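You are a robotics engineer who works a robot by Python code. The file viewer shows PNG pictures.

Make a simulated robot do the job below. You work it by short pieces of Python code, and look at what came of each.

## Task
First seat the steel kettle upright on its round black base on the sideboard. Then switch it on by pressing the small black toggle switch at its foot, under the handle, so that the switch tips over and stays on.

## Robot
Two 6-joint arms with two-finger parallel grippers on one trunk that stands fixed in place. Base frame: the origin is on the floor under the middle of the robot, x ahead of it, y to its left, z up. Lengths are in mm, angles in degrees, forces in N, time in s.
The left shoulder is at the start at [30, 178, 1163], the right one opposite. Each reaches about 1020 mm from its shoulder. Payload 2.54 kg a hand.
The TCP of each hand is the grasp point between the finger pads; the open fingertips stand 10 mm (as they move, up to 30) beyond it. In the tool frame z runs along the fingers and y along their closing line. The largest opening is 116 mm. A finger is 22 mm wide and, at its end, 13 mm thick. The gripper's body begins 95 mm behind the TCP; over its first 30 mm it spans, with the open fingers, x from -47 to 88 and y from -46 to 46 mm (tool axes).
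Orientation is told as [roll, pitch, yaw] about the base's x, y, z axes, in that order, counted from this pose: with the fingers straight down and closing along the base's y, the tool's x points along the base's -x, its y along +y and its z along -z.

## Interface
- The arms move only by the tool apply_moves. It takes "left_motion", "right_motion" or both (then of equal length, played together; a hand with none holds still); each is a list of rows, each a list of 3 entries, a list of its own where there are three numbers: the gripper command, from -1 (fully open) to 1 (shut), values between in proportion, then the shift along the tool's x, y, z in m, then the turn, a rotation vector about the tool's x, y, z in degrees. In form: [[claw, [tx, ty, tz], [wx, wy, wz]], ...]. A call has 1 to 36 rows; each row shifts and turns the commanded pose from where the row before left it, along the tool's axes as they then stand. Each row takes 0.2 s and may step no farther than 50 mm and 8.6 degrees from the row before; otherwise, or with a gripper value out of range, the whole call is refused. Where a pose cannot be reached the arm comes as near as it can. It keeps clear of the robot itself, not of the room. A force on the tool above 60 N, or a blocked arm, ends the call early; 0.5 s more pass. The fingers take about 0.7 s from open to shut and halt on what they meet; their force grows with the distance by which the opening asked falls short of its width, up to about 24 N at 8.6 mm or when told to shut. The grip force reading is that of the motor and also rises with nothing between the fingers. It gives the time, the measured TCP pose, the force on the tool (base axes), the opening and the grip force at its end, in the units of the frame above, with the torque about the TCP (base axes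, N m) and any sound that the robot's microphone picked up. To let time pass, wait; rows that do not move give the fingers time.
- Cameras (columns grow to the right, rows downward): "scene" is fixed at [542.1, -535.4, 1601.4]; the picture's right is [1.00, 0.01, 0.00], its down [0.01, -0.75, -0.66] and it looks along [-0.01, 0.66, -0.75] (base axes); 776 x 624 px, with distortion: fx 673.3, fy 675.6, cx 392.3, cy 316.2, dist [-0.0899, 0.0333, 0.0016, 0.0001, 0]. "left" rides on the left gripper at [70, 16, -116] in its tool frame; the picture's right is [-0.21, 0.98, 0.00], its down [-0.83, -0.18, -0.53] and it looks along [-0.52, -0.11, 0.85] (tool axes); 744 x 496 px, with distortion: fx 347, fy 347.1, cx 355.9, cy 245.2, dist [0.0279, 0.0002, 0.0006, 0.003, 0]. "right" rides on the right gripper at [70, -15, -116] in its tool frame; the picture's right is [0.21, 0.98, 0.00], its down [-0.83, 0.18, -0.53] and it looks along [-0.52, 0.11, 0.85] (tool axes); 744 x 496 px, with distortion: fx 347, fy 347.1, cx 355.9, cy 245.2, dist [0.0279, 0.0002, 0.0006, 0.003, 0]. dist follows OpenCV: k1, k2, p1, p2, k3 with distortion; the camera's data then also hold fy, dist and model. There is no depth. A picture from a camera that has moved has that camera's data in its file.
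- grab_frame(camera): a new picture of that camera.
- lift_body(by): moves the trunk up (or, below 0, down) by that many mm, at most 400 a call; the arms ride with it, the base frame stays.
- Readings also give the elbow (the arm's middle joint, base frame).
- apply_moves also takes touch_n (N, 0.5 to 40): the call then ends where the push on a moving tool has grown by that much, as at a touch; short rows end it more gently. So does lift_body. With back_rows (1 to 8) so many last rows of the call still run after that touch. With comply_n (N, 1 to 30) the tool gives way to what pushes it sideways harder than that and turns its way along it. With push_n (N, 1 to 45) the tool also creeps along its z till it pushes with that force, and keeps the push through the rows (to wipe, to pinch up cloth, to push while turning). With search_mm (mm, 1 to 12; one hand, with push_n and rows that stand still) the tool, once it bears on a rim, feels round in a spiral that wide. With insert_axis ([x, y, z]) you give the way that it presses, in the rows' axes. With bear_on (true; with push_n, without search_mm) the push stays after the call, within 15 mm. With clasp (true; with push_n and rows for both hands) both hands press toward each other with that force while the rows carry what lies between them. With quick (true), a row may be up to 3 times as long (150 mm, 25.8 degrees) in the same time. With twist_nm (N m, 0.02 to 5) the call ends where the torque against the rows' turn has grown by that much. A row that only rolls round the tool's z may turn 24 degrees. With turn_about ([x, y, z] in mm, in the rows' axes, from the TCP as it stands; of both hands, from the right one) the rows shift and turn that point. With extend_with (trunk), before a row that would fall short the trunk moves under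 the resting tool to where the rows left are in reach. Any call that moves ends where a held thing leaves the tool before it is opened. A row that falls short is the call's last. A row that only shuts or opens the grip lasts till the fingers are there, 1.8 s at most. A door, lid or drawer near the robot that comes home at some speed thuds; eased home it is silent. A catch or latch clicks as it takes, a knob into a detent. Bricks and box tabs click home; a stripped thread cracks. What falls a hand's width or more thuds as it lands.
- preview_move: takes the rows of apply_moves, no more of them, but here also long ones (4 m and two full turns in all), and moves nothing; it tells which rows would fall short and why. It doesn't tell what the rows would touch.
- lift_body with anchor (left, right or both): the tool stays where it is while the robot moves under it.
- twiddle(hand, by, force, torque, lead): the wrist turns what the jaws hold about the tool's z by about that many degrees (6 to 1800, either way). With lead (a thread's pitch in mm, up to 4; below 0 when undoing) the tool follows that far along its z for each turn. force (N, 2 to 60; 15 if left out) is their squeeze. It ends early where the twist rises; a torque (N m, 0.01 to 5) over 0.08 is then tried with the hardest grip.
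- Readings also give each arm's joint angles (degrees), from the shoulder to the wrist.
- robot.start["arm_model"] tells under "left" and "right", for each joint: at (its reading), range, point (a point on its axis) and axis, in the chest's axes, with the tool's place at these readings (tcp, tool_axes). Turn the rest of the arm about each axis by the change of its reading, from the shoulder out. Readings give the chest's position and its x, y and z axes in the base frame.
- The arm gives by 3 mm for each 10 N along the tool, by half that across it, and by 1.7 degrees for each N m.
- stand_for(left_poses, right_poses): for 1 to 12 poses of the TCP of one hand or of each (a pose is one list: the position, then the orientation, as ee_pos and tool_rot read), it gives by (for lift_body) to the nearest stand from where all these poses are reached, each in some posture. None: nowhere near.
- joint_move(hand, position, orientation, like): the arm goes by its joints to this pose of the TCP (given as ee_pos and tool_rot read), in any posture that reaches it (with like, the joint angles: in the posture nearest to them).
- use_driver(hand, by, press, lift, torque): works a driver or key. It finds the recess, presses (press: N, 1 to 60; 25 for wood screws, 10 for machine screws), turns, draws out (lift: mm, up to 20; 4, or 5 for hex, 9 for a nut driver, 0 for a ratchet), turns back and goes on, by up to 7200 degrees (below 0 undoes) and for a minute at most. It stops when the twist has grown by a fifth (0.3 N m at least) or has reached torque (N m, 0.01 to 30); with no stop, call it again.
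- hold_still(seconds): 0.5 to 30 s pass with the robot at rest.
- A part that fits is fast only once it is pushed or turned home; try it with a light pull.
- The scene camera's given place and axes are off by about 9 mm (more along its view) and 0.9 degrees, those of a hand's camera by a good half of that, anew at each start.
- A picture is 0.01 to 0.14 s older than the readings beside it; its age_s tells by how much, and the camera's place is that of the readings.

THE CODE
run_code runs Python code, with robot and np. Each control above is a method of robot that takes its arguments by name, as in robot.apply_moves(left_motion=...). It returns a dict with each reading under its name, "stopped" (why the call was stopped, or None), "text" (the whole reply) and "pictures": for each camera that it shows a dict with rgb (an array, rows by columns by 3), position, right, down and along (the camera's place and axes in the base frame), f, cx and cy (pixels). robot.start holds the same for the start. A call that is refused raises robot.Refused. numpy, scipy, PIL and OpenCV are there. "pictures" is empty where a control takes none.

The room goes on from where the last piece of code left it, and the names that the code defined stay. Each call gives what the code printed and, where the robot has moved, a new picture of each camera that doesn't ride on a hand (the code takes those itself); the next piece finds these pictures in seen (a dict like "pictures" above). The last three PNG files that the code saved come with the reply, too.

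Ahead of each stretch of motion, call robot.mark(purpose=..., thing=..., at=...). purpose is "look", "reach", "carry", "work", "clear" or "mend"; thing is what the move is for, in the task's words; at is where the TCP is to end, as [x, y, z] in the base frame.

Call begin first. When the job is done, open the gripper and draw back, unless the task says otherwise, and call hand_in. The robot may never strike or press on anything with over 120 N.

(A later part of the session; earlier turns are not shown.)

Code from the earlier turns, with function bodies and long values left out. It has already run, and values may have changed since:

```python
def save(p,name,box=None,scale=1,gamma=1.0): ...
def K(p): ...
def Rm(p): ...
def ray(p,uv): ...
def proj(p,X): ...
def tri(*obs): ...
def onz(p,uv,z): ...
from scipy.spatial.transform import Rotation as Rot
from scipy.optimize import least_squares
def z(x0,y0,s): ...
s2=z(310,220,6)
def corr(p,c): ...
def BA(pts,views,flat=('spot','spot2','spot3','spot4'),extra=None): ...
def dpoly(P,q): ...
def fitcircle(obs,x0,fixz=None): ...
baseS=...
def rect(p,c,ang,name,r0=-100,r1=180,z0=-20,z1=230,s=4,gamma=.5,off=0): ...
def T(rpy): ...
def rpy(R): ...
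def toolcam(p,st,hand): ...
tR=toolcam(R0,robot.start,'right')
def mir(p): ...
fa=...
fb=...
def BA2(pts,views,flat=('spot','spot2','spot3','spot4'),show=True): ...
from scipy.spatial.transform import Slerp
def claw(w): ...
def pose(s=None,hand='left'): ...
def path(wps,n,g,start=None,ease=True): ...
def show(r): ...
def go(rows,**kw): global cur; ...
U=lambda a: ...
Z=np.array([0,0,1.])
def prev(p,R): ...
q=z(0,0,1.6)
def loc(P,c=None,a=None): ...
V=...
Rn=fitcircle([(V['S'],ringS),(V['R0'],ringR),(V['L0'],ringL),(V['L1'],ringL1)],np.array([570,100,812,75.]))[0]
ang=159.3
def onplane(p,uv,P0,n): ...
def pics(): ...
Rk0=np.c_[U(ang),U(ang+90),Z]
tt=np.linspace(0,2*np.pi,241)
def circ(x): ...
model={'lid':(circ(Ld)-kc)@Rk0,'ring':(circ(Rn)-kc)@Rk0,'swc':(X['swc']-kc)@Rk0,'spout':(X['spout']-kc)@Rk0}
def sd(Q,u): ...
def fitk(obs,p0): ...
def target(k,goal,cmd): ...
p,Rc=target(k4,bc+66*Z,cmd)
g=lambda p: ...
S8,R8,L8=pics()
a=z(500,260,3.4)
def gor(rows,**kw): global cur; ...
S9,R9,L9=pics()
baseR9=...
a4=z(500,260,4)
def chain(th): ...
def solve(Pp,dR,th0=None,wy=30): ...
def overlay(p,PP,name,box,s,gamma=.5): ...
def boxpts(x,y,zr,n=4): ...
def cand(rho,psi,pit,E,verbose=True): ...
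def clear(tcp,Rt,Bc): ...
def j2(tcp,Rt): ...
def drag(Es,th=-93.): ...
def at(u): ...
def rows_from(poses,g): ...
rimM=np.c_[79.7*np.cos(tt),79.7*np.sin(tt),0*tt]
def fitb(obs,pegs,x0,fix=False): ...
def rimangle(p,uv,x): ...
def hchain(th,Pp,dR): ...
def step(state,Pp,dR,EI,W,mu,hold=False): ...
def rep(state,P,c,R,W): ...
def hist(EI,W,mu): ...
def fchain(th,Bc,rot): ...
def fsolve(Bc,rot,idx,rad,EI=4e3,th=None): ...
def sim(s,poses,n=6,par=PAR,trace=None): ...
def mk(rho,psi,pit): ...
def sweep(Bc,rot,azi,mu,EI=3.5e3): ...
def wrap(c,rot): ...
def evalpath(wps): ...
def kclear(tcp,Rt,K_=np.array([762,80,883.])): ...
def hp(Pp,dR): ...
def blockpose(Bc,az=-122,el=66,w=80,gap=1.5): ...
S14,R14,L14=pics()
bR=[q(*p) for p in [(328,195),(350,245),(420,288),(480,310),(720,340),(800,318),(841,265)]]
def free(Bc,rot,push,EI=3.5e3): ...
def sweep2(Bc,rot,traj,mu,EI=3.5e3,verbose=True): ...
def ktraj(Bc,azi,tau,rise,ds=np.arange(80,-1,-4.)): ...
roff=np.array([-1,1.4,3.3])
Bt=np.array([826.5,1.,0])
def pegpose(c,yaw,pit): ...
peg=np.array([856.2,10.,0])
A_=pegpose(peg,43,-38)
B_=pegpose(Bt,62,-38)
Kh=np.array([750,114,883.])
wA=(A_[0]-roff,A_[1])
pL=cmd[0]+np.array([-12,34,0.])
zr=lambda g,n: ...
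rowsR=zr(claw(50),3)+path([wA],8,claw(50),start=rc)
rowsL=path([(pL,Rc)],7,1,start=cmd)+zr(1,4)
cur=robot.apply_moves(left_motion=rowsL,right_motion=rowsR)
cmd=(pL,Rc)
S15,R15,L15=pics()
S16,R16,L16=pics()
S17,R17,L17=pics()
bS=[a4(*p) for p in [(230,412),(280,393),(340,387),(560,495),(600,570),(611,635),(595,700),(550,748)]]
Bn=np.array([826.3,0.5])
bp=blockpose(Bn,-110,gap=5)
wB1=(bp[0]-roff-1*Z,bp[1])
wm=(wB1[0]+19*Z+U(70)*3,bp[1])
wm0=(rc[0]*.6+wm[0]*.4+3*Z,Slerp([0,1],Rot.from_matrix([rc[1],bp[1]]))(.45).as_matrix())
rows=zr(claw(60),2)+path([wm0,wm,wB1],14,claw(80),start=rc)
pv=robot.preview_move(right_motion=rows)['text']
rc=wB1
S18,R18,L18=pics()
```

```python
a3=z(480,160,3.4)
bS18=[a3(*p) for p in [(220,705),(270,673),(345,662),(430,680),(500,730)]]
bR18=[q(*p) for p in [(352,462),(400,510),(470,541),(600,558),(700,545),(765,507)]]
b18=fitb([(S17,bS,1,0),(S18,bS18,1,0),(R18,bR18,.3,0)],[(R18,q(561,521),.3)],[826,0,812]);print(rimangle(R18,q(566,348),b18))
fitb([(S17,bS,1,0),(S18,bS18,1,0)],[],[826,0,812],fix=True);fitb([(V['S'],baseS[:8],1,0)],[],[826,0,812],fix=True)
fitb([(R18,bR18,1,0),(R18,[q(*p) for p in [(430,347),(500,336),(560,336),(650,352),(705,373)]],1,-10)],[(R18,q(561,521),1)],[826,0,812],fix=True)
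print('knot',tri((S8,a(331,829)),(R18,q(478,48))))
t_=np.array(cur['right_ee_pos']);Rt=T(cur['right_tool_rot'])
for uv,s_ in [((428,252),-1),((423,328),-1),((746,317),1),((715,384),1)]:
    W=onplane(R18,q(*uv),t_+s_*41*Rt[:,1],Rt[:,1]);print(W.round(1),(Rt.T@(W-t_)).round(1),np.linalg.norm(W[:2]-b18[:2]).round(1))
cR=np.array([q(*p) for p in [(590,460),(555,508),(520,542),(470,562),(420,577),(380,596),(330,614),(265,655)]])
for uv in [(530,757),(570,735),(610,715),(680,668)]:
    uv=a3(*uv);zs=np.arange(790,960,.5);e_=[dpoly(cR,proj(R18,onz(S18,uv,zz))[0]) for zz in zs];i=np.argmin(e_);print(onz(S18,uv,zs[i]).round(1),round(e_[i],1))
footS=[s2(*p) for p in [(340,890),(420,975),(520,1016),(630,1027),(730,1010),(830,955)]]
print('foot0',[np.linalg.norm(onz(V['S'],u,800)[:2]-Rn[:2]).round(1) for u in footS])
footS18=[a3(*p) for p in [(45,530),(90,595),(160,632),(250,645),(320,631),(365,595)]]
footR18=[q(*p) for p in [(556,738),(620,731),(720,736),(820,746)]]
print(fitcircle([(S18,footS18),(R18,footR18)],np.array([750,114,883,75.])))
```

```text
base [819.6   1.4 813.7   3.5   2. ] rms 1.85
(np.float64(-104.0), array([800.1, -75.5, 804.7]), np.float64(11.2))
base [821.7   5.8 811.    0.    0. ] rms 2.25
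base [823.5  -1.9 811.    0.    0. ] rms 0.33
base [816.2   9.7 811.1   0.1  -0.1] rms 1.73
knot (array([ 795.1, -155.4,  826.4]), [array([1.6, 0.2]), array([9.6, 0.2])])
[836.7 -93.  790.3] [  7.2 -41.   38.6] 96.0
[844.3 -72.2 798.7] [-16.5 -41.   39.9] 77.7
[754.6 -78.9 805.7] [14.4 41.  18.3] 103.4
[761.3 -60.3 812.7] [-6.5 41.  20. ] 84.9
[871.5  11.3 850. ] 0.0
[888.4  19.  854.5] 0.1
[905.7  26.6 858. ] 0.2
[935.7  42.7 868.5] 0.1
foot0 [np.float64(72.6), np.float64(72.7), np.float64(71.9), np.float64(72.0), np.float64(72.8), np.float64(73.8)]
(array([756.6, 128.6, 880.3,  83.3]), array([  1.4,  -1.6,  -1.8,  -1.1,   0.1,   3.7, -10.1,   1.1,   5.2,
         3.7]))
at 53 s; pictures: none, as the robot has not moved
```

```python
w_=np.array([10.8,10.5,10.5,10.4,10.5,10.4]);zs_=np.array([9.9,-13.9,-20.8,-38.3,-45.2,-62.5])
G=lambda s,y,dz:np.array([[sx*w_[i],s*y,zs_[i]+dz] for i in range(6) for sx in (1,-1)])
f18a={0:(428,252),1:(423,328),4:(390,297),6:(358,342),7:(360,434),8:(347,361),10:(299,414),11:(305,529)}
f18b={0:(746,317),1:(715,384),2:(783,360),3:(739,433),4:(785,378),5:(748,450),6:(827,426),7:(776,503),8:(838,447),9:(787,535),10:(896,521),11:(824,605)}
def fm(x):
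    p=corr(tR,x[:6]);r=list((proj(p,G(-1,59.6,0))-fa).ravel())+list((proj(p,G(1,59.6,0))-fb).ravel())
    for s_,o in((-1,f18a),(1,f18b)):
        Q=proj(p,G(s_,x[6],x[7]));r+=[e for i,uv in o.items() for e in Q[i]-q(*uv)]
    return np.r_[r,x[3:6]/.35]
s=least_squares(fm,np.r_[np.zeros(6),41.6,13]);tRc=corr(tR,s.x[:6]);print(s.x.round(2),tRc['position'].round(1),np.sqrt((s.fun**2).mean()))
def rcam(p,t,r):
    o=dict(p);R=T(r);o['position']=np.array(t)+R@tRc['position'];o['right'],o['down'],o['along']=Rm(tRc)@R.T;return o
R18n=rcam(R18,cur['right_ee_pos'],cur['right_tool_rot']);print(R18n['position'],R18['position'])
nearR18=[q(*p) for p in [(430,347),(500,336),(560,336),(650,352),(705,373)]]
bb=fitb([(R18n,bR18,1,0),(R18n,nearR18,1,-10)],[(R18n,q(561,521),1)],[826,0,812])
print('knot',tri((S8,a(331,829)),(R18n,q(478,48))), onz(S8,a(331,829),800),onz(R18n,q(478,48),800))
overlay(S17,[rimM[::6]+[826,0,811]],'s.png',(520,340,670,470),6);overlay(S18,[rimM[::6]+[826,0,811]],'s2.png',(480,270,670,400),6)
overlay(R18n,[rimM[::6]+[826,0,811],rimM[::6]+[826,0,801],[[826,0,828]]],'r.png',(180,130,560,400),3)
```

```text
[-1.05  4.09 12.   -0.6  -0.15 -0.46 41.78 14.28] [  58.1  -16.2 -108.7] 1.6318942988553293
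[ 776.74265856 -184.66293293  903.92314671] [ 773.81486699 -187.16895964  901.96480078]
base [818.8  11.5 810.8   0.2  -0.5] rms 1.55
knot (array([ 806.8, -140.2,  794.4]), [array([2.6, 0.3]), array([11.3,  0.2])]) [ 801.66174347 -142.49501537  800.        ] [ 808.45560102 -142.87587531  800.        ]
at 53 s; pictures: s.png, s2.png, r.png
```

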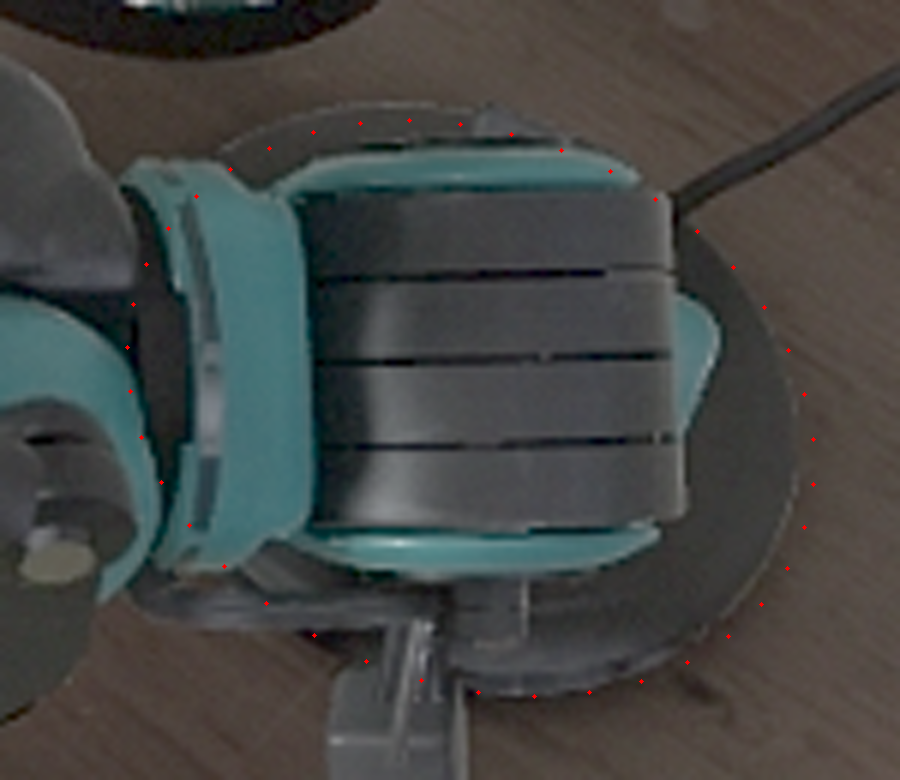

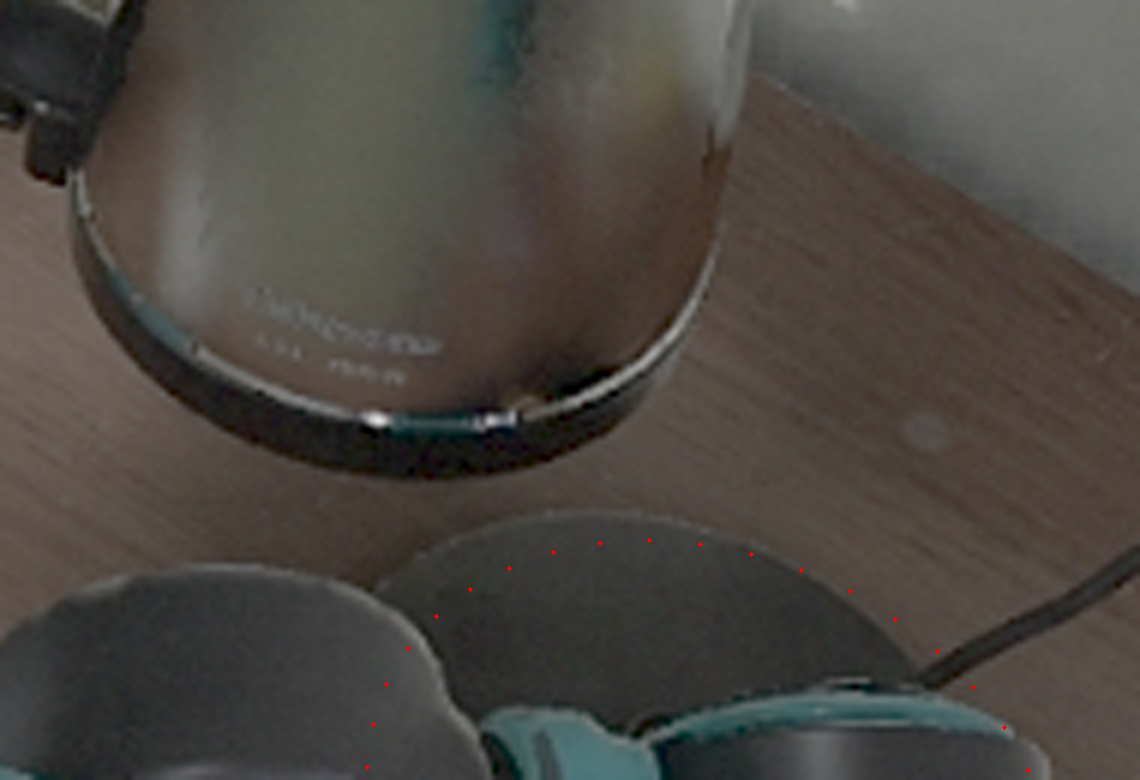

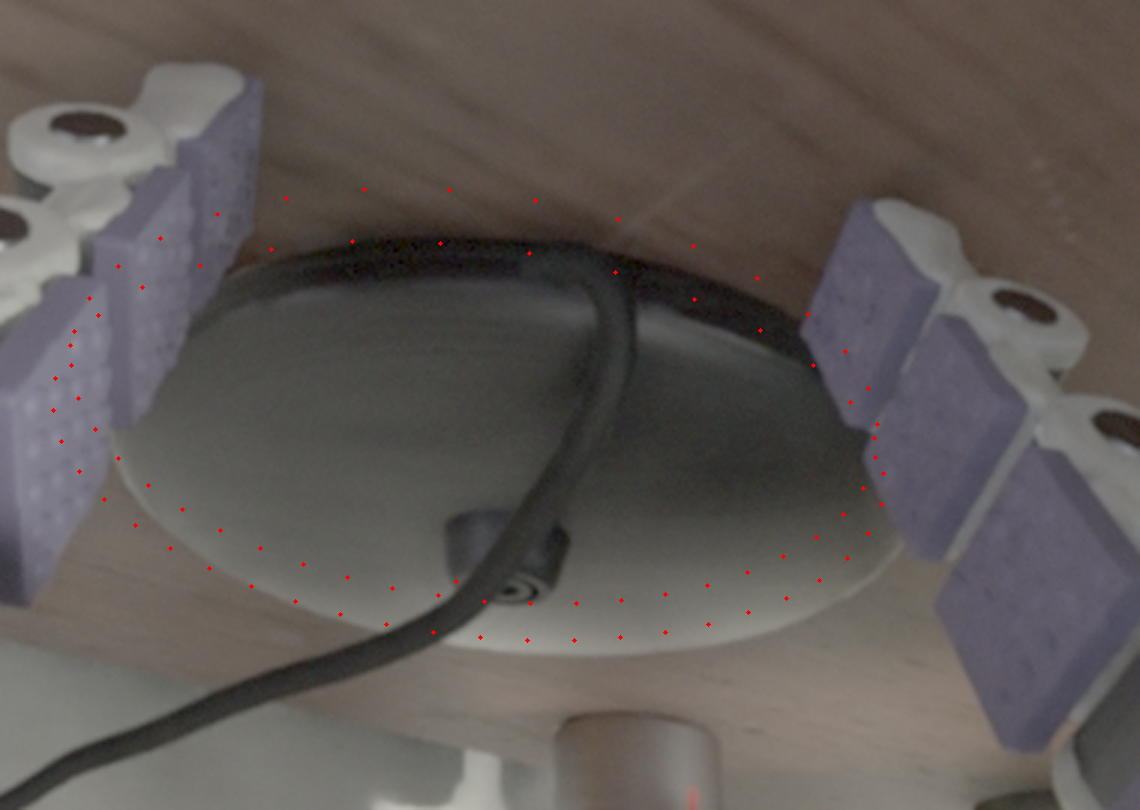

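```python
a6=z(480,270,6)
bS18=[a6(*p) for p in [(378,590),(420,552),(500,520),(590,511),(680,523),(760,550),(840,596),(910,660)]]
bS_=fitb([(S18,bS18,1,0)],[],[818,8,812],fix=True)
print(rimangle(R18n,q(566,348),bb))
for nm,p_,t_,r_,bR_,pg,ex in [('R9',R9,[763.7,-63.7,885.9],[.5,-44.9,38.8],baseR9[:7],(583,290),(528,103)),('R14',R14,[822.8,-38,851.2],[.2,-52.9,51.1],bR,None,(566,135))]:
    pn=rcam(p_,t_,r_);b_=fitb([(pn,bR_,1,0)],[(pn,q(*pg),1)] if pg else [],[840,0,812]);print(nm,rimangle(pn,q(*ex),b_))
print(wrap(bS_,18))
Bq=bS_[:2]
for mu in (.2,.6): sweep2(Bq,18,ktraj(Bq,110,0,0),mu)
print(fitcircle([(S18,footS18),(R18n,footR18[1:])],np.array([750,114,883,73.])))
```

```text
base [812.4   8.5 811.    0.    0. ] rms 0.28
(np.float64(-100.5), array([804.3, -66.9, 805.5]), np.float64(0.5))
base [828.   -1.5 810.7   0.7  -1. ] rms 0.38
R9 (np.float64(-117.0), array([791.9, -72.4, 804.2]), np.float64(7.8))
base [859.8  10.6 811.4   0.9  -1.2] rms 0.65
R14 (np.float64(-118.0), array([822.6, -59.7, 804.5]), np.float64(13.3))
310.68568126060126
mu 0.2 min r 78.0 80:0.0N/99 72:0.0N/99 64:0.0N/99 56:0.3N/23 48:0.5N/22 40:0.6N/20 32:0.7N/20 24:0.9N/16 16:1.2N/14 8:1.9N/12 0:3.4N/6
mu 0.6 min r 78.0 80:0.0N/99 72:0.0N/99 64:0.0N/99 56:0.3N/23 48:0.5N/23 40:0.6N/21 32:0.7N/21 24:0.9N/16 16:1.1N/14 8:1.7N/11 0:2.9N/6
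(array([749.5, 110. , 886.5,  72.2]), array([ 0.1, -0.3,  0.2,  0.3, -0.4,  0.1,  0.2,  0. , -0.2]))
at 53 s; pictures: none, as the robot has not moved
```

```python
koff=np.array([66.3,-26.5,-153.]);Rc0=Rc.copy()
dT=Rot.from_rotvec(U(ang+90)*-0.7,degrees=True).as_matrix()
def kpose(K3,dT=dT): return (np.array(K3,float)-dT@koff,dT@Rc0)
Bq=np.array([814.7,14.,0])
wL=kpose(Bq+86*U(113)+831.5*Z);print(wL[0],rpy(wL[1]))
bp=blockpose(np.array([819.5,16]),-110,gap=0);wR=(bp[0]-roff-1*Z,bp[1]);wRm=(wR[0]-11*U(70),bp[1])
rowsR=path([wRm,wR],11,claw(80),start=rc);rowsL=path([wL],11,1,start=cmd)
pv=robot.preview_move(right_motion=rowsR,left_motion=rowsL)['text'];print(pv);assert 'every row' in pv
robot.mark(purpose='carry',thing="steel kettle",at=kpose(Bq+812*Z)[0].tolist())
cur=robot.apply_moves(left_motion=rowsL,right_motion=rowsR);print(cur['text']);rc=wR;cmd=wL
S19,R19,L19=pics();R19=rcam(R19,cur['right_ee_pos'],cur['right_tool_rot'])
save(R19,'r.png',None,1.6,0.6);save(S19,'s.png',(460,190,720,440),4.4,0.5)
```

```text
[716.55063969 119.00081863 985.36071687] [  0.19891358  -1.09141729 -20.70310952]
every row is in reach
t: 55.8
left_ee_pos: [716.0, 119.7, 986.4]
left_tool_rot: [0.3, -1.3, -20.7]
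left_wrist_force: [0.5, 0.0, -10.5]
left_moment: [0.23, 0.59, 0.01]
left_gripper_width: 20.3
left_grasp_force: 21.4
left_joint angles: [-5.0, 52.8, 0.0, 115.4, 0.0, 88.4, -15.7]
left_elbow: [312.2, 153.6, 1376.2]
right_ee_pos: [787.8, -68.0, 830.3]
right_tool_rot: [-0.2, -24.1, 69.9]
right_wrist_force: [-0.3, -1.7, 1.6]
right_moment: [-0.03, -0.05, 0.0]
right_gripper_width: 80.1
right_grasp_force: 0.7
right_joint angles: [-1.3, 77.8, 0.0, 123.3, 22.6, 81.0, -70.5]
right_elbow: [375.4, -169.9, 1238.3]
left joints allow a turn about the tool's z of: [150.0, -180.0]
right joints allow a turn about the tool's z of: [240.0, -100.0]
trunk travel left (down, up): [-211.0, 329.0]
chest position: [7.0, -0.0, 1162.2]
chest axes: [[1.0, -0.0001, -0.0053], [0.0001, 1.0, 0.0001], [0.0053, -0.0001, 1.0]]
at 56 s; pictures: scene, r.png, s.png
```

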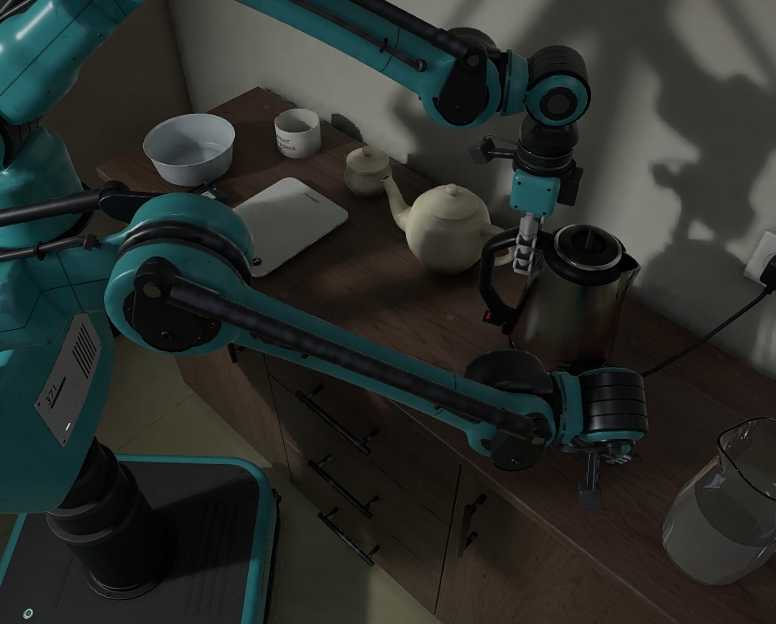

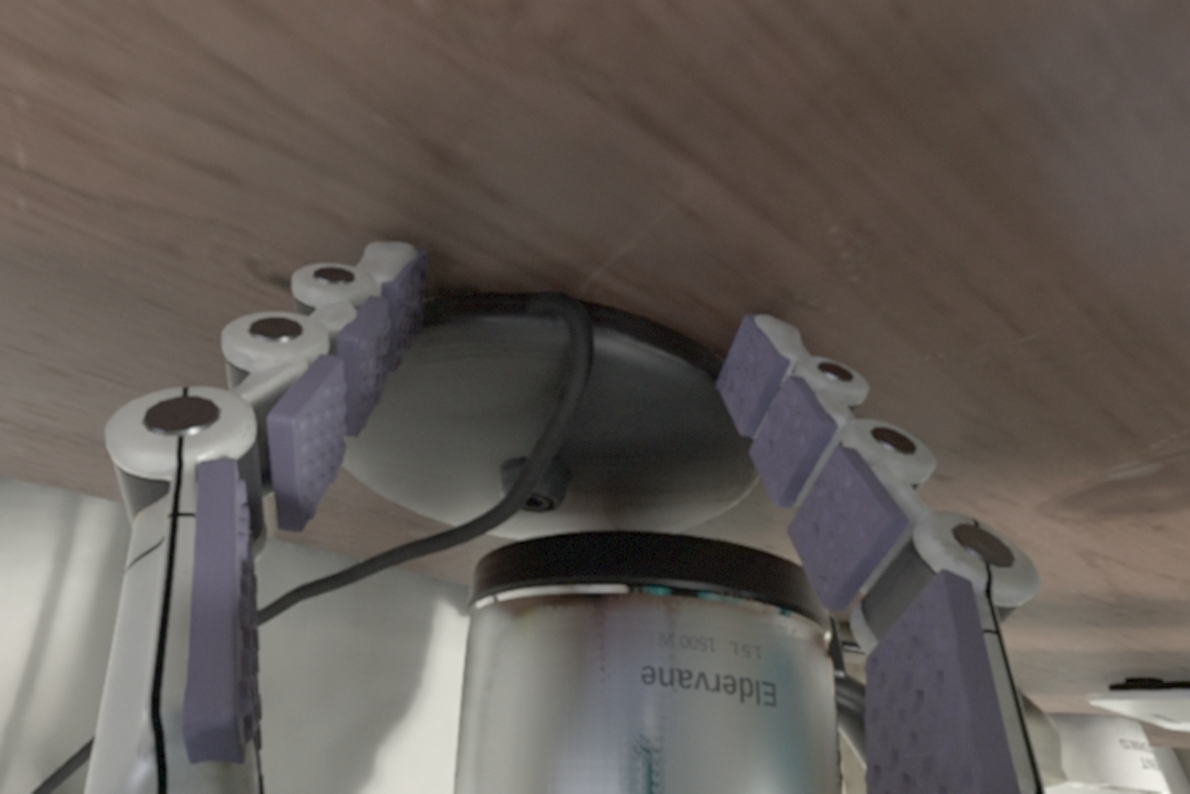

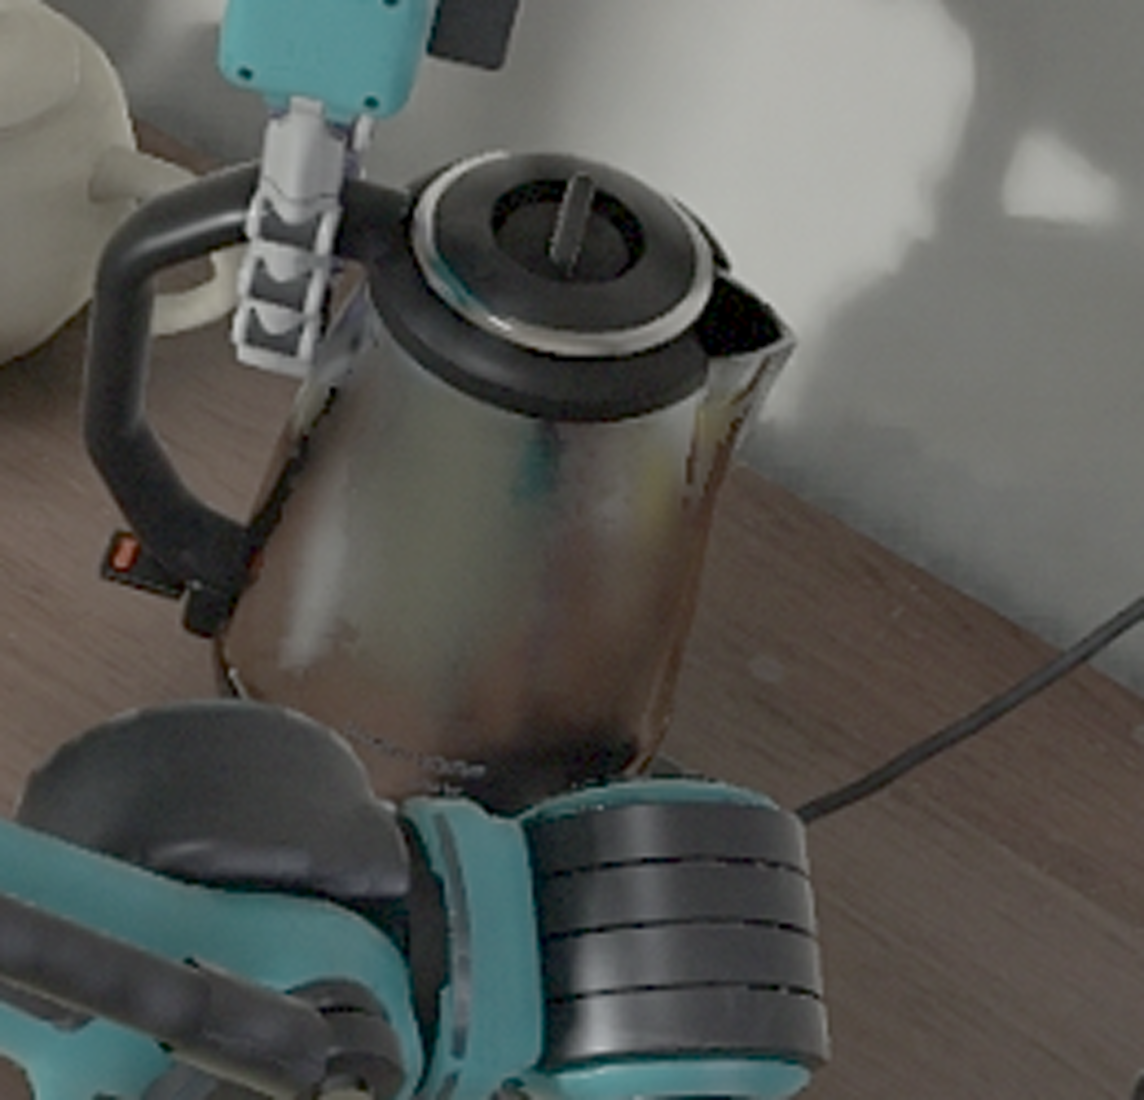

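```python
bR19=[q(*p) for p in [(345,470),(390,500),(440,520),(520,538),(680,532),(720,515),(757,483)]]
near19=[q(*p) for p in [(430,297),(490,292),(600,303),(660,323),(715,357)]]
b19=fitb([(R19,bR19,1,0),(R19,near19,1,-10)],[(R19,q(535,501),1)],[820,12,812]);print(rimangle(R19,q(526,305),b19))
t_=np.array(cur['right_ee_pos']);Rt=T(cur['right_tool_rot'])
for s_ in (-1,1):
    W=t_+Rt@np.array([-10.8,s_*41,24]);print(W.round(1),np.linalg.norm(W[:2]-b19[:2]).round(1))
model['foot']=np.c_[72.5*np.cos(tt),72.5*np.sin(tt),0*tt+2]+np.r_[model['ring'][:-1].mean(0)[:2],0]
a44=z(460,190,4.4)
Rsh=dict(R19);Rsh['position']=R19['position']-[4,1,0]
obsR=lambda p:[(p,'foot',[q(*u) for u in [(480,560),(520,541),(620,531),(700,538),(780,558)]]),(p,'ring',[q(*u) for u in [(485,602),(530,592),(600,589),(660,591),(740,598),(800,612)]])]
obsS=[(S19,'lid',[a44(*u) for u in [(412,230),(435,182),(495,153),(680,205),(714,270),(690,322),(595,357),(500,332),(440,283)]]),(S19,'swc',a44(103,573)),(S19,'spout',a44(796,337))]
k19=fitk(obsS+obsR(Rsh),[781,93,831]);fitk(obsS+obsR(R19),[781,93,831]);fitk(obsS,[781,93,831])
save(R19,'r.png',(200,140,540,420),3.4,.5)
```

```text
base [817.8  15.3 811.1   0.3   0.1] rms 1.12
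(np.float64(-99.0), array([805.3, -63.4, 805.7]), np.float64(0.4))
[833.1 -63.7 812.9] 80.5
[756.2 -35.4 812.7] 79.9
pose [783.5  95.6 829.9  -1.    0.8  -0.2] rms 1.45
pose [787.1  96.4 830.1  -1.3   1.5  -0.3] rms 1.57
pose [782.   91.8 829.2   0.4   0.6  -1.3] rms 0.48
at 56 s; pictures: r.png
```

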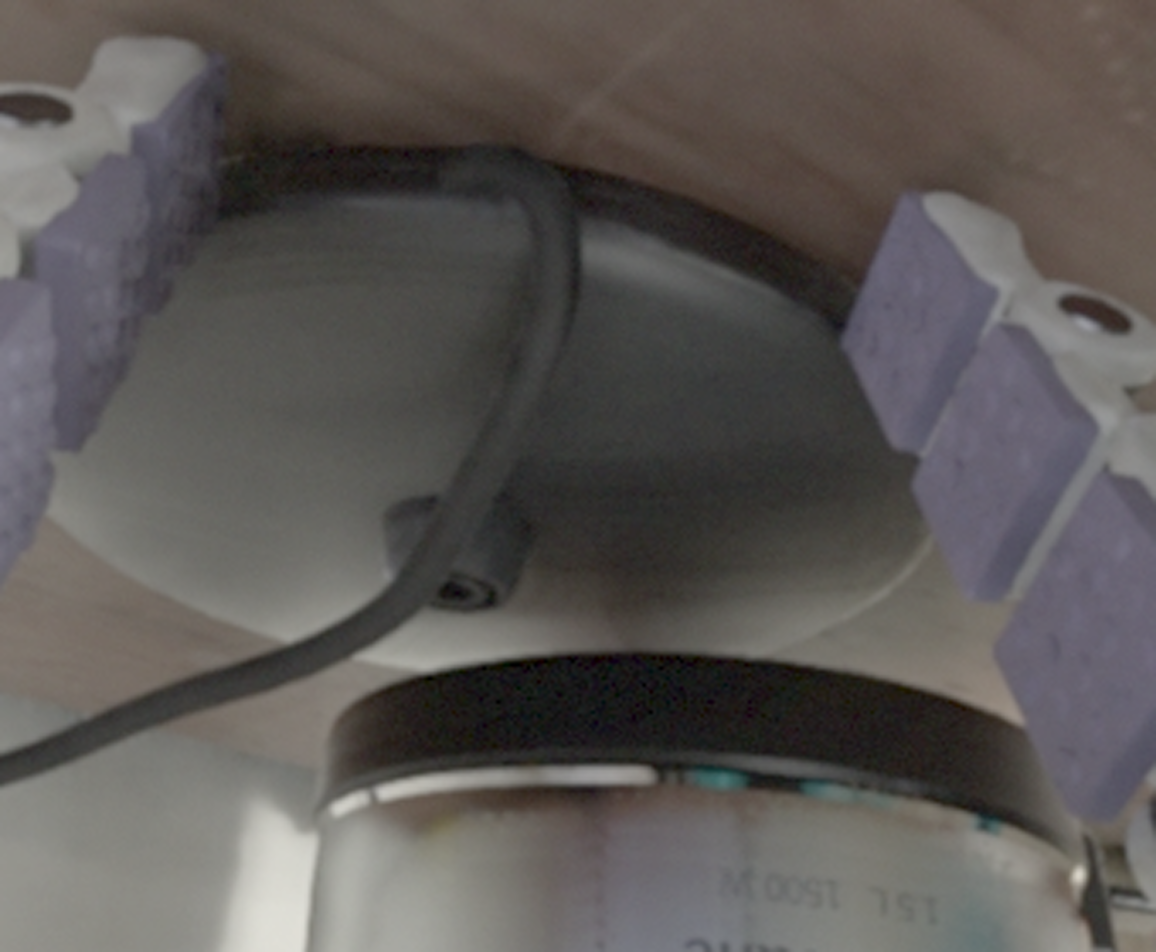

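```python
tot=np.array([30.3,-80.5,0]);pEnd=cmd[0]+tot
p=cmd[0]+tot*.74
go(path([(p,cmd[1])],13,1,start=cmd,ease=False),touch_n=5);cmd=(p,cmd[1]);print(cur['stopped'])
S20,R20,L20=pics();R20=rcam(R20,cur['right_ee_pos'],cur['right_tool_rot'])
save(R20,'r.png',None,1.6,0.5);save(S20,'s.png',(460,190,740,440),4,0.5)
```

```text
t: 59.0
left_ee_pos: [738.8, 56.9, 988.3]
left_tool_rot: [0.1, -1.2, -20.8]
left_wrist_force: [0.7, 1.2, -9.9]
left_moment: [0.34, 0.54, 0.13]
left_gripper_width: 20.3
left_grasp_force: 21.0
left_joint angles: [-9.7, 58.1, 0.0, 110.0, 0.0, 88.5, -11.1]
left_elbow: [325.0, 127.9, 1350.8]
right_ee_pos: [787.8, -67.9, 830.3]
right_tool_rot: [-0.2, -24.1, 70.0]
right_wrist_force: [0.1, -0.1, 1.8]
right_moment: [0.04, -0.09, -0.04]
right_gripper_width: 80.1
right_grasp_force: 0.4
right_joint angles: [-1.3, 77.8, 0.0, 123.3, 22.6, 81.0, -70.6]
right_elbow: [375.4, -169.9, 1238.3]
left joints allow a turn about the tool's z of: [160.0, -180.0]
trunk travel left (down, up): [-211.0, 329.0]
chest position: [7.1, -0.0, 1162.2]
chest axes: [[1.0, 0.0, -0.0054], [0.0, 1.0, 0.0001], [0.0054, -0.0001, 1.0]]
None
at 59 s; pictures: scene, r.png, s.png
```

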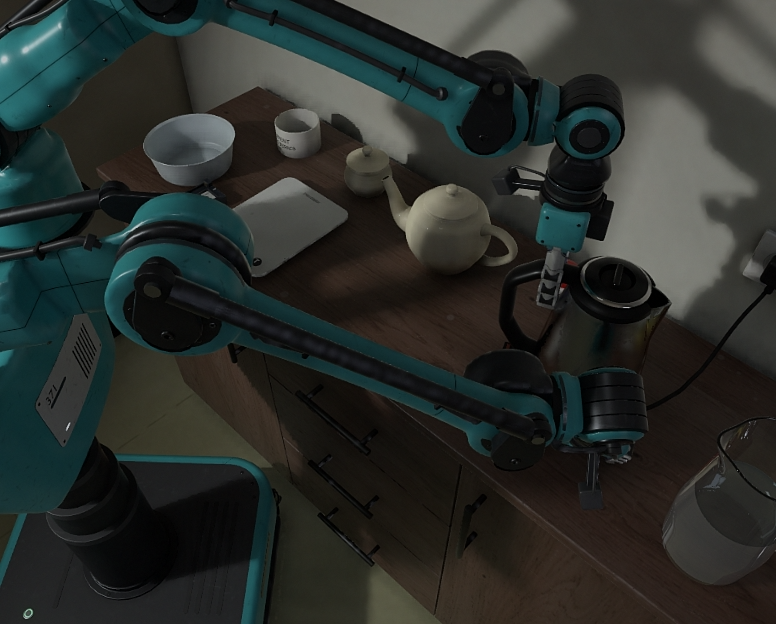

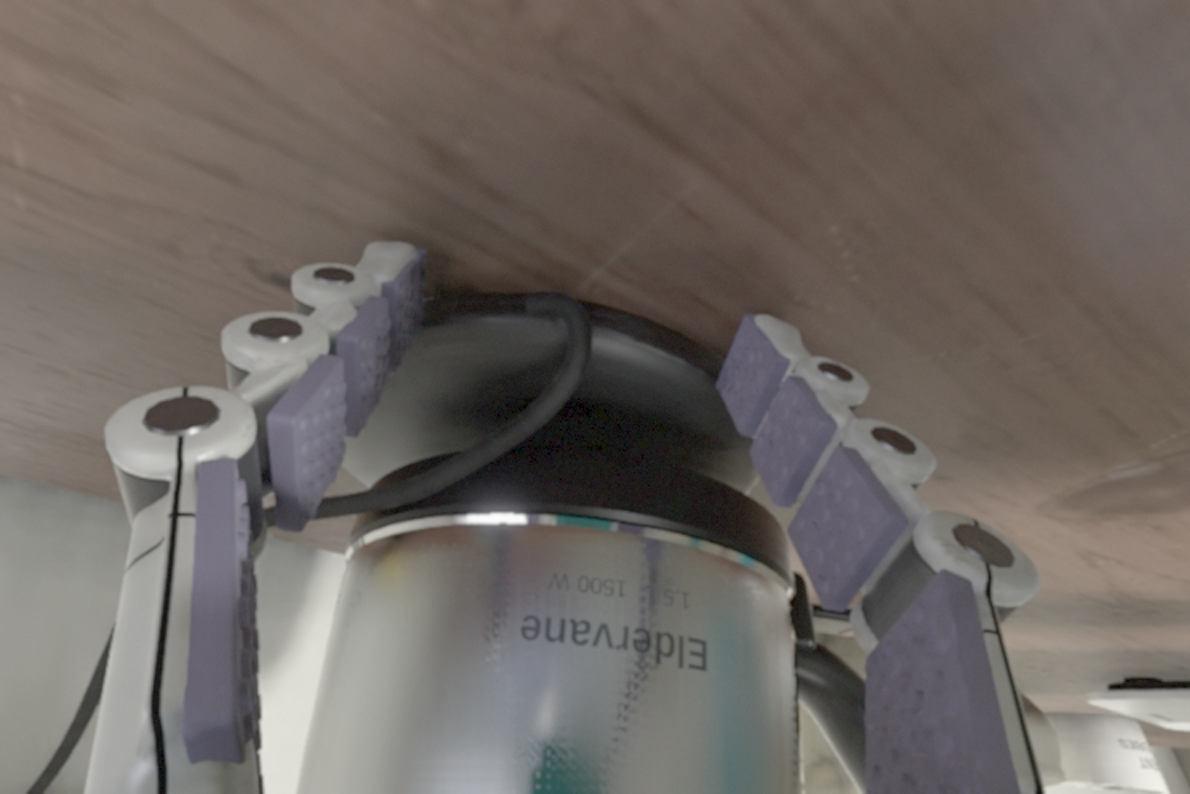

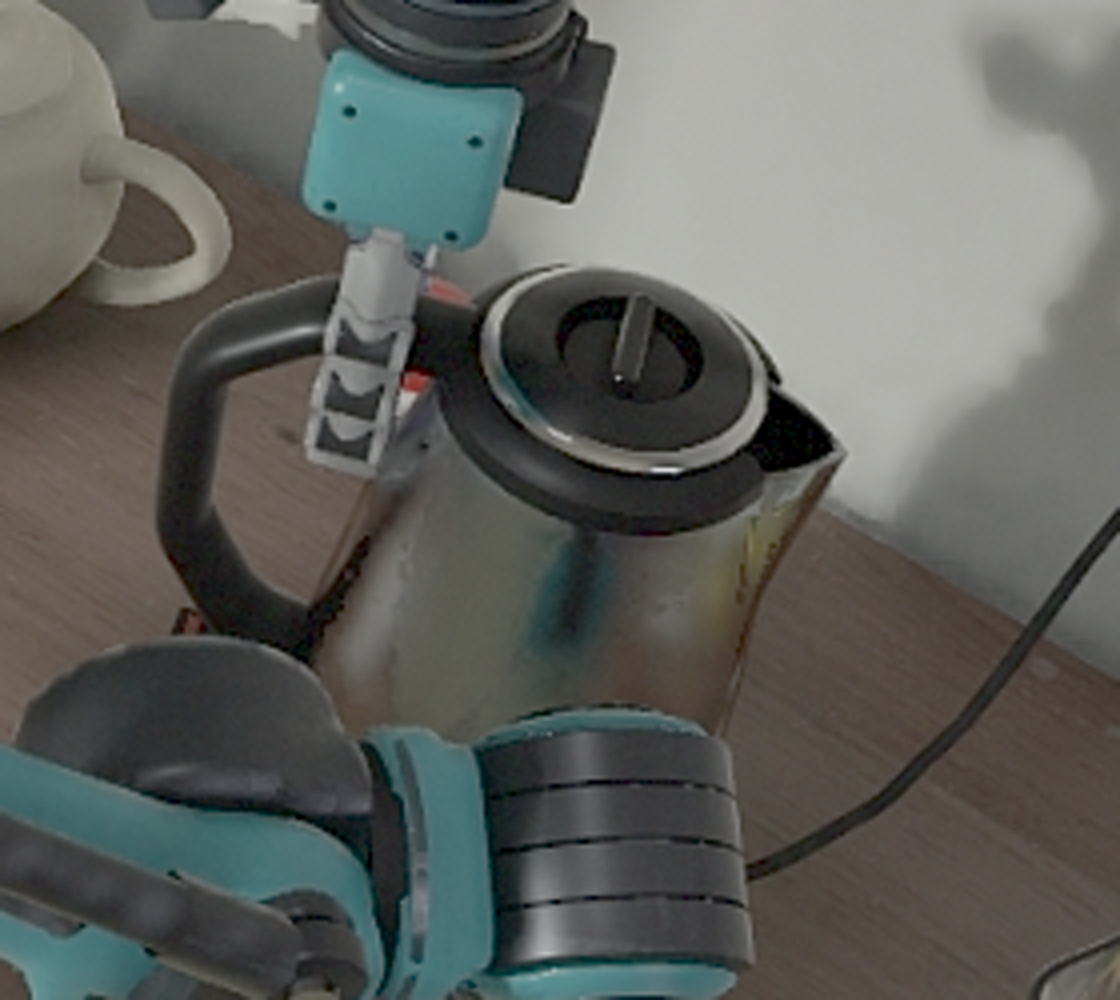

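```python
def avg(p,cam,n=4):
    p['rgb']=np.mean([robot.grab_frame(camera=cam)['pictures'][cam]['rgb'].astype(float) for i in range(n)],0);return p
def shf(p): o=dict(p);o['position']=p['position']-[4,1,0];return o
avg(R20,'right');a4b=z(460,190,4)
obs=[(S20,'lid',[a4b(*u) for u in [(480,345),(503,292),(565,266),(735,322),(768,390),(745,440),(660,473),(565,448),(505,398)]]),(S20,'spout',a4b(846,454)),
(shf(R20),'ring',[q(*u) for u in [(365,540),(420,524),(495,518),(585,521),(650,529),(700,543),(750,562)]])]
k20=fitk(obs,[806,35,831])
def kpts(k,n): return model[n][::5]@(Rk0@Rot.from_rotvec(k[3:],degrees=True).as_matrix()).T+k[:3]
overlay(shf(R20),[kpts(k20,'foot'),kpts(k20,'ring')],'r.png',(190,160,530,400),3.5,.4)
```

```text
pose [803.8  34.4 831.1  -0.6   0.2  -2.7] rms 0.49
at 59 s; pictures: r.png
```

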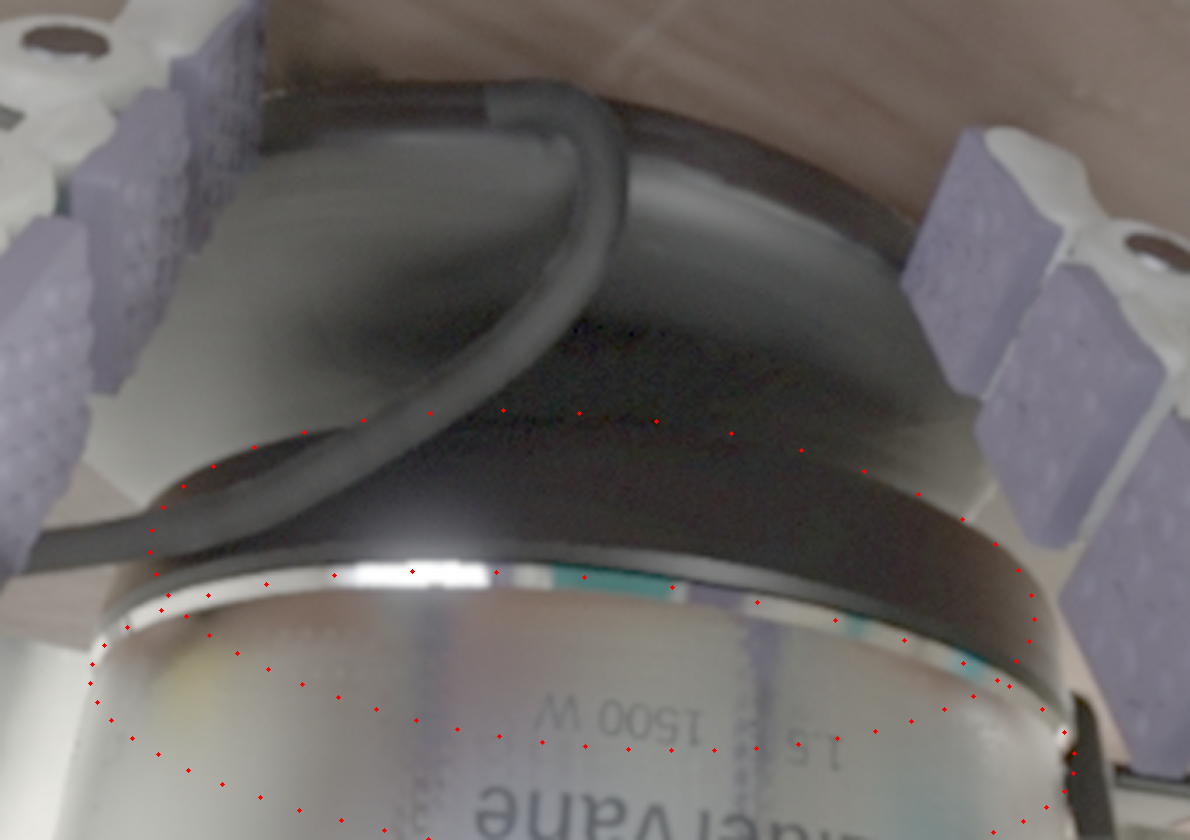

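```python
p=cmd[0]+np.array([11.4,-19.8,-2.]);pm=cmd[0]+np.array([3,-6,-1.8])
go(path([(pm,cmd[1]),(p,cmd[1])],8,1,start=cmd,ease=False),touch_n=7);cmd=(p,cmd[1]);print(cur['stopped'])
S21,R21,L21=pics();R21=avg(rcam(R21,cur['right_ee_pos'],cur['right_tool_rot']),'right')
save(R21,'r.png',(170,140,550,400),3.2,0.42);save(S21,'s.png',(460,190,740,440),4,0.5)
```

```text
t: 61.2
left_ee_pos: [750.3, 38.6, 985.7]
left_tool_rot: [0.4, -0.5, -20.9]
left_wrist_force: [-0.2, 3.2, -10.0]
left_moment: [0.57, 0.76, 0.1]
left_gripper_width: 20.3
left_grasp_force: 21.9
left_joint angles: [-11.2, 61.6, 0.0, 107.0, -0.3, 89.0, -9.8]
left_elbow: [334.7, 118.4, 1330.9]
right_ee_pos: [787.9, -68.1, 830.3]
right_tool_rot: [-0.1, -24.1, 69.9]
right_wrist_force: [0.7, -1.7, 1.1]
right_moment: [0.0, -0.06, -0.03]
right_gripper_width: 80.5
right_grasp_force: 0.8
right_joint angles: [-1.3, 77.8, 0.0, 123.2, 22.6, 81.1, -70.6]
right_elbow: [373.9, -170.1, 1236.6]
left joints allow a turn about the tool's z of: [160.0, -180.0]
trunk travel left (down, up): [-211.0, 329.0]
chest position: [5.4, -0.2, 1161.6]
chest axes: [[1.0, 0.0, -0.0054], [0.0, 1.0, 0.0001], [0.0054, -0.0001, 1.0]]
None
at 61 s; pictures: scene, r.png, s.png
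```

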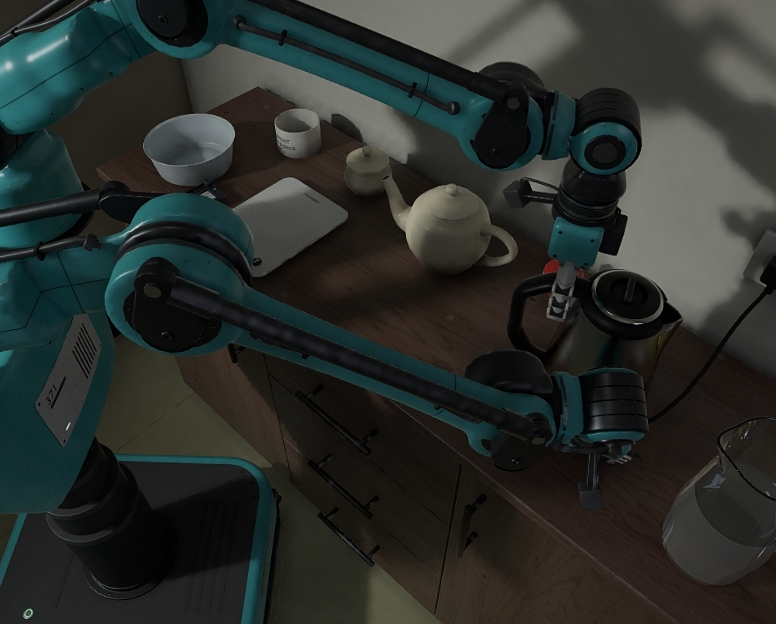

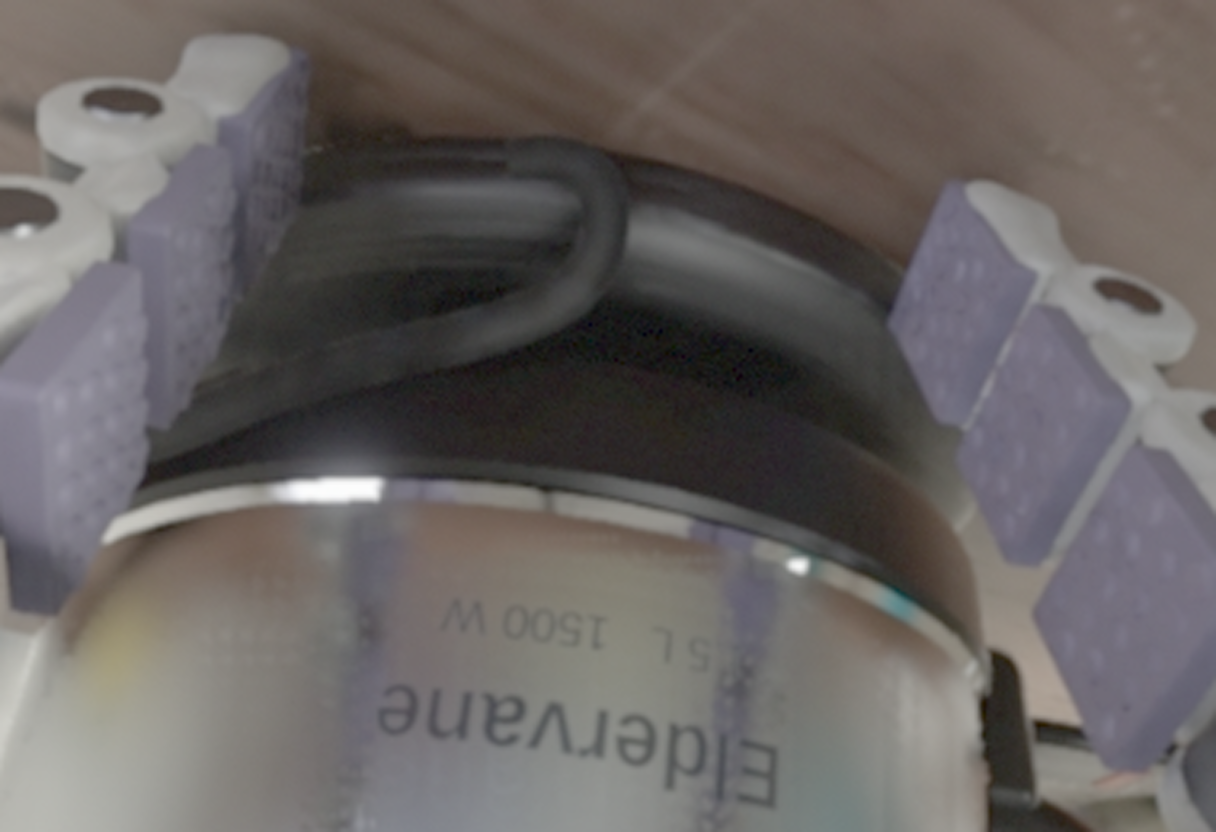

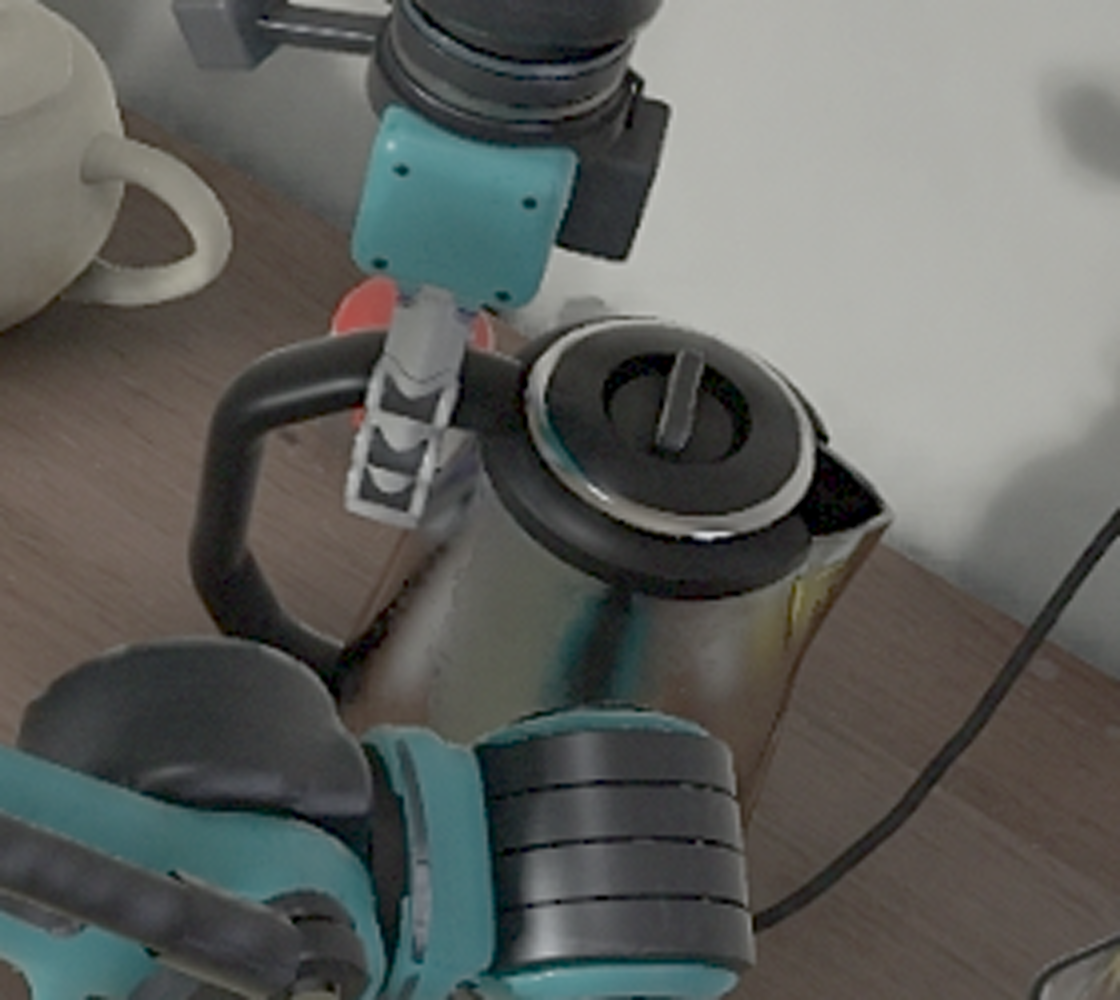

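```python
c32=z(170,140,3.2)
obs=[(S21,'lid',[a4b(*u) for u in [(526,400),(548,347),(625,318),(745,353),(795,400),(817,455),(790,510),(705,540),(600,507),(550,455)]]),(S21,'spout',a4b(892,517)),
(shf(R21),'ring',[c32(*u) for u in [(125,526),(200,501),(330,490),(470,495),(600,509),(720,537),(798,565),(900,603),(950,640)]]),
(shf(R21),'foot',[c32(*u) for u in [(620,358),(720,383),(830,425),(920,482)]])]
k21=fitk(obs,[815,15,830])
cen=lambda k,n:kpts(k,n)[:-1].mean(0)
print('ring centre',cen(k21,'ring').round(1),'foot centre',cen(k21,'foot').round(1))
near21=[c32(*u) for u in [(320,147),(430,139),(490,139),(660,163),(760,190),(850,235),(895,265)]]
def relbase(p,near): return [np.linalg.norm(onz(p,u,801)[:2]-b19[:2]).round(1) for u in near]
print(relbase(R19,near19),relbase(R21,near21))
kk_=k21.copy();kk_[:2]+=b19[:2]-[4,1]-cen(k21,'foot')[:2]
overlay(shf(R21),[kpts(k21,'foot'),kpts(k21,'ring'),rimM[::5]+b19[:3]-[4,1,10]],'r.png',(170,140,550,400),3.2,.4)
save(L21,'l.png',None,1.5,.6)
```

```text
pose [812.3  14.3 829.7  -1.2  -0.5  -2.8] rms 0.81
ring centre [811.1  12.9 853.8] foot centre [811.1  13.4 831.7]
[np.float64(80.5), np.float64(79.7), np.float64(79.8), np.float64(79.6), np.float64(79.0)] [np.float64(80.4), np.float64(79.4), np.float64(79.3), np.float64(79.1), np.float64(79.9), np.float64(79.9), np.float64(80.1)]
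at 61 s; pictures: r.png, l.png
```

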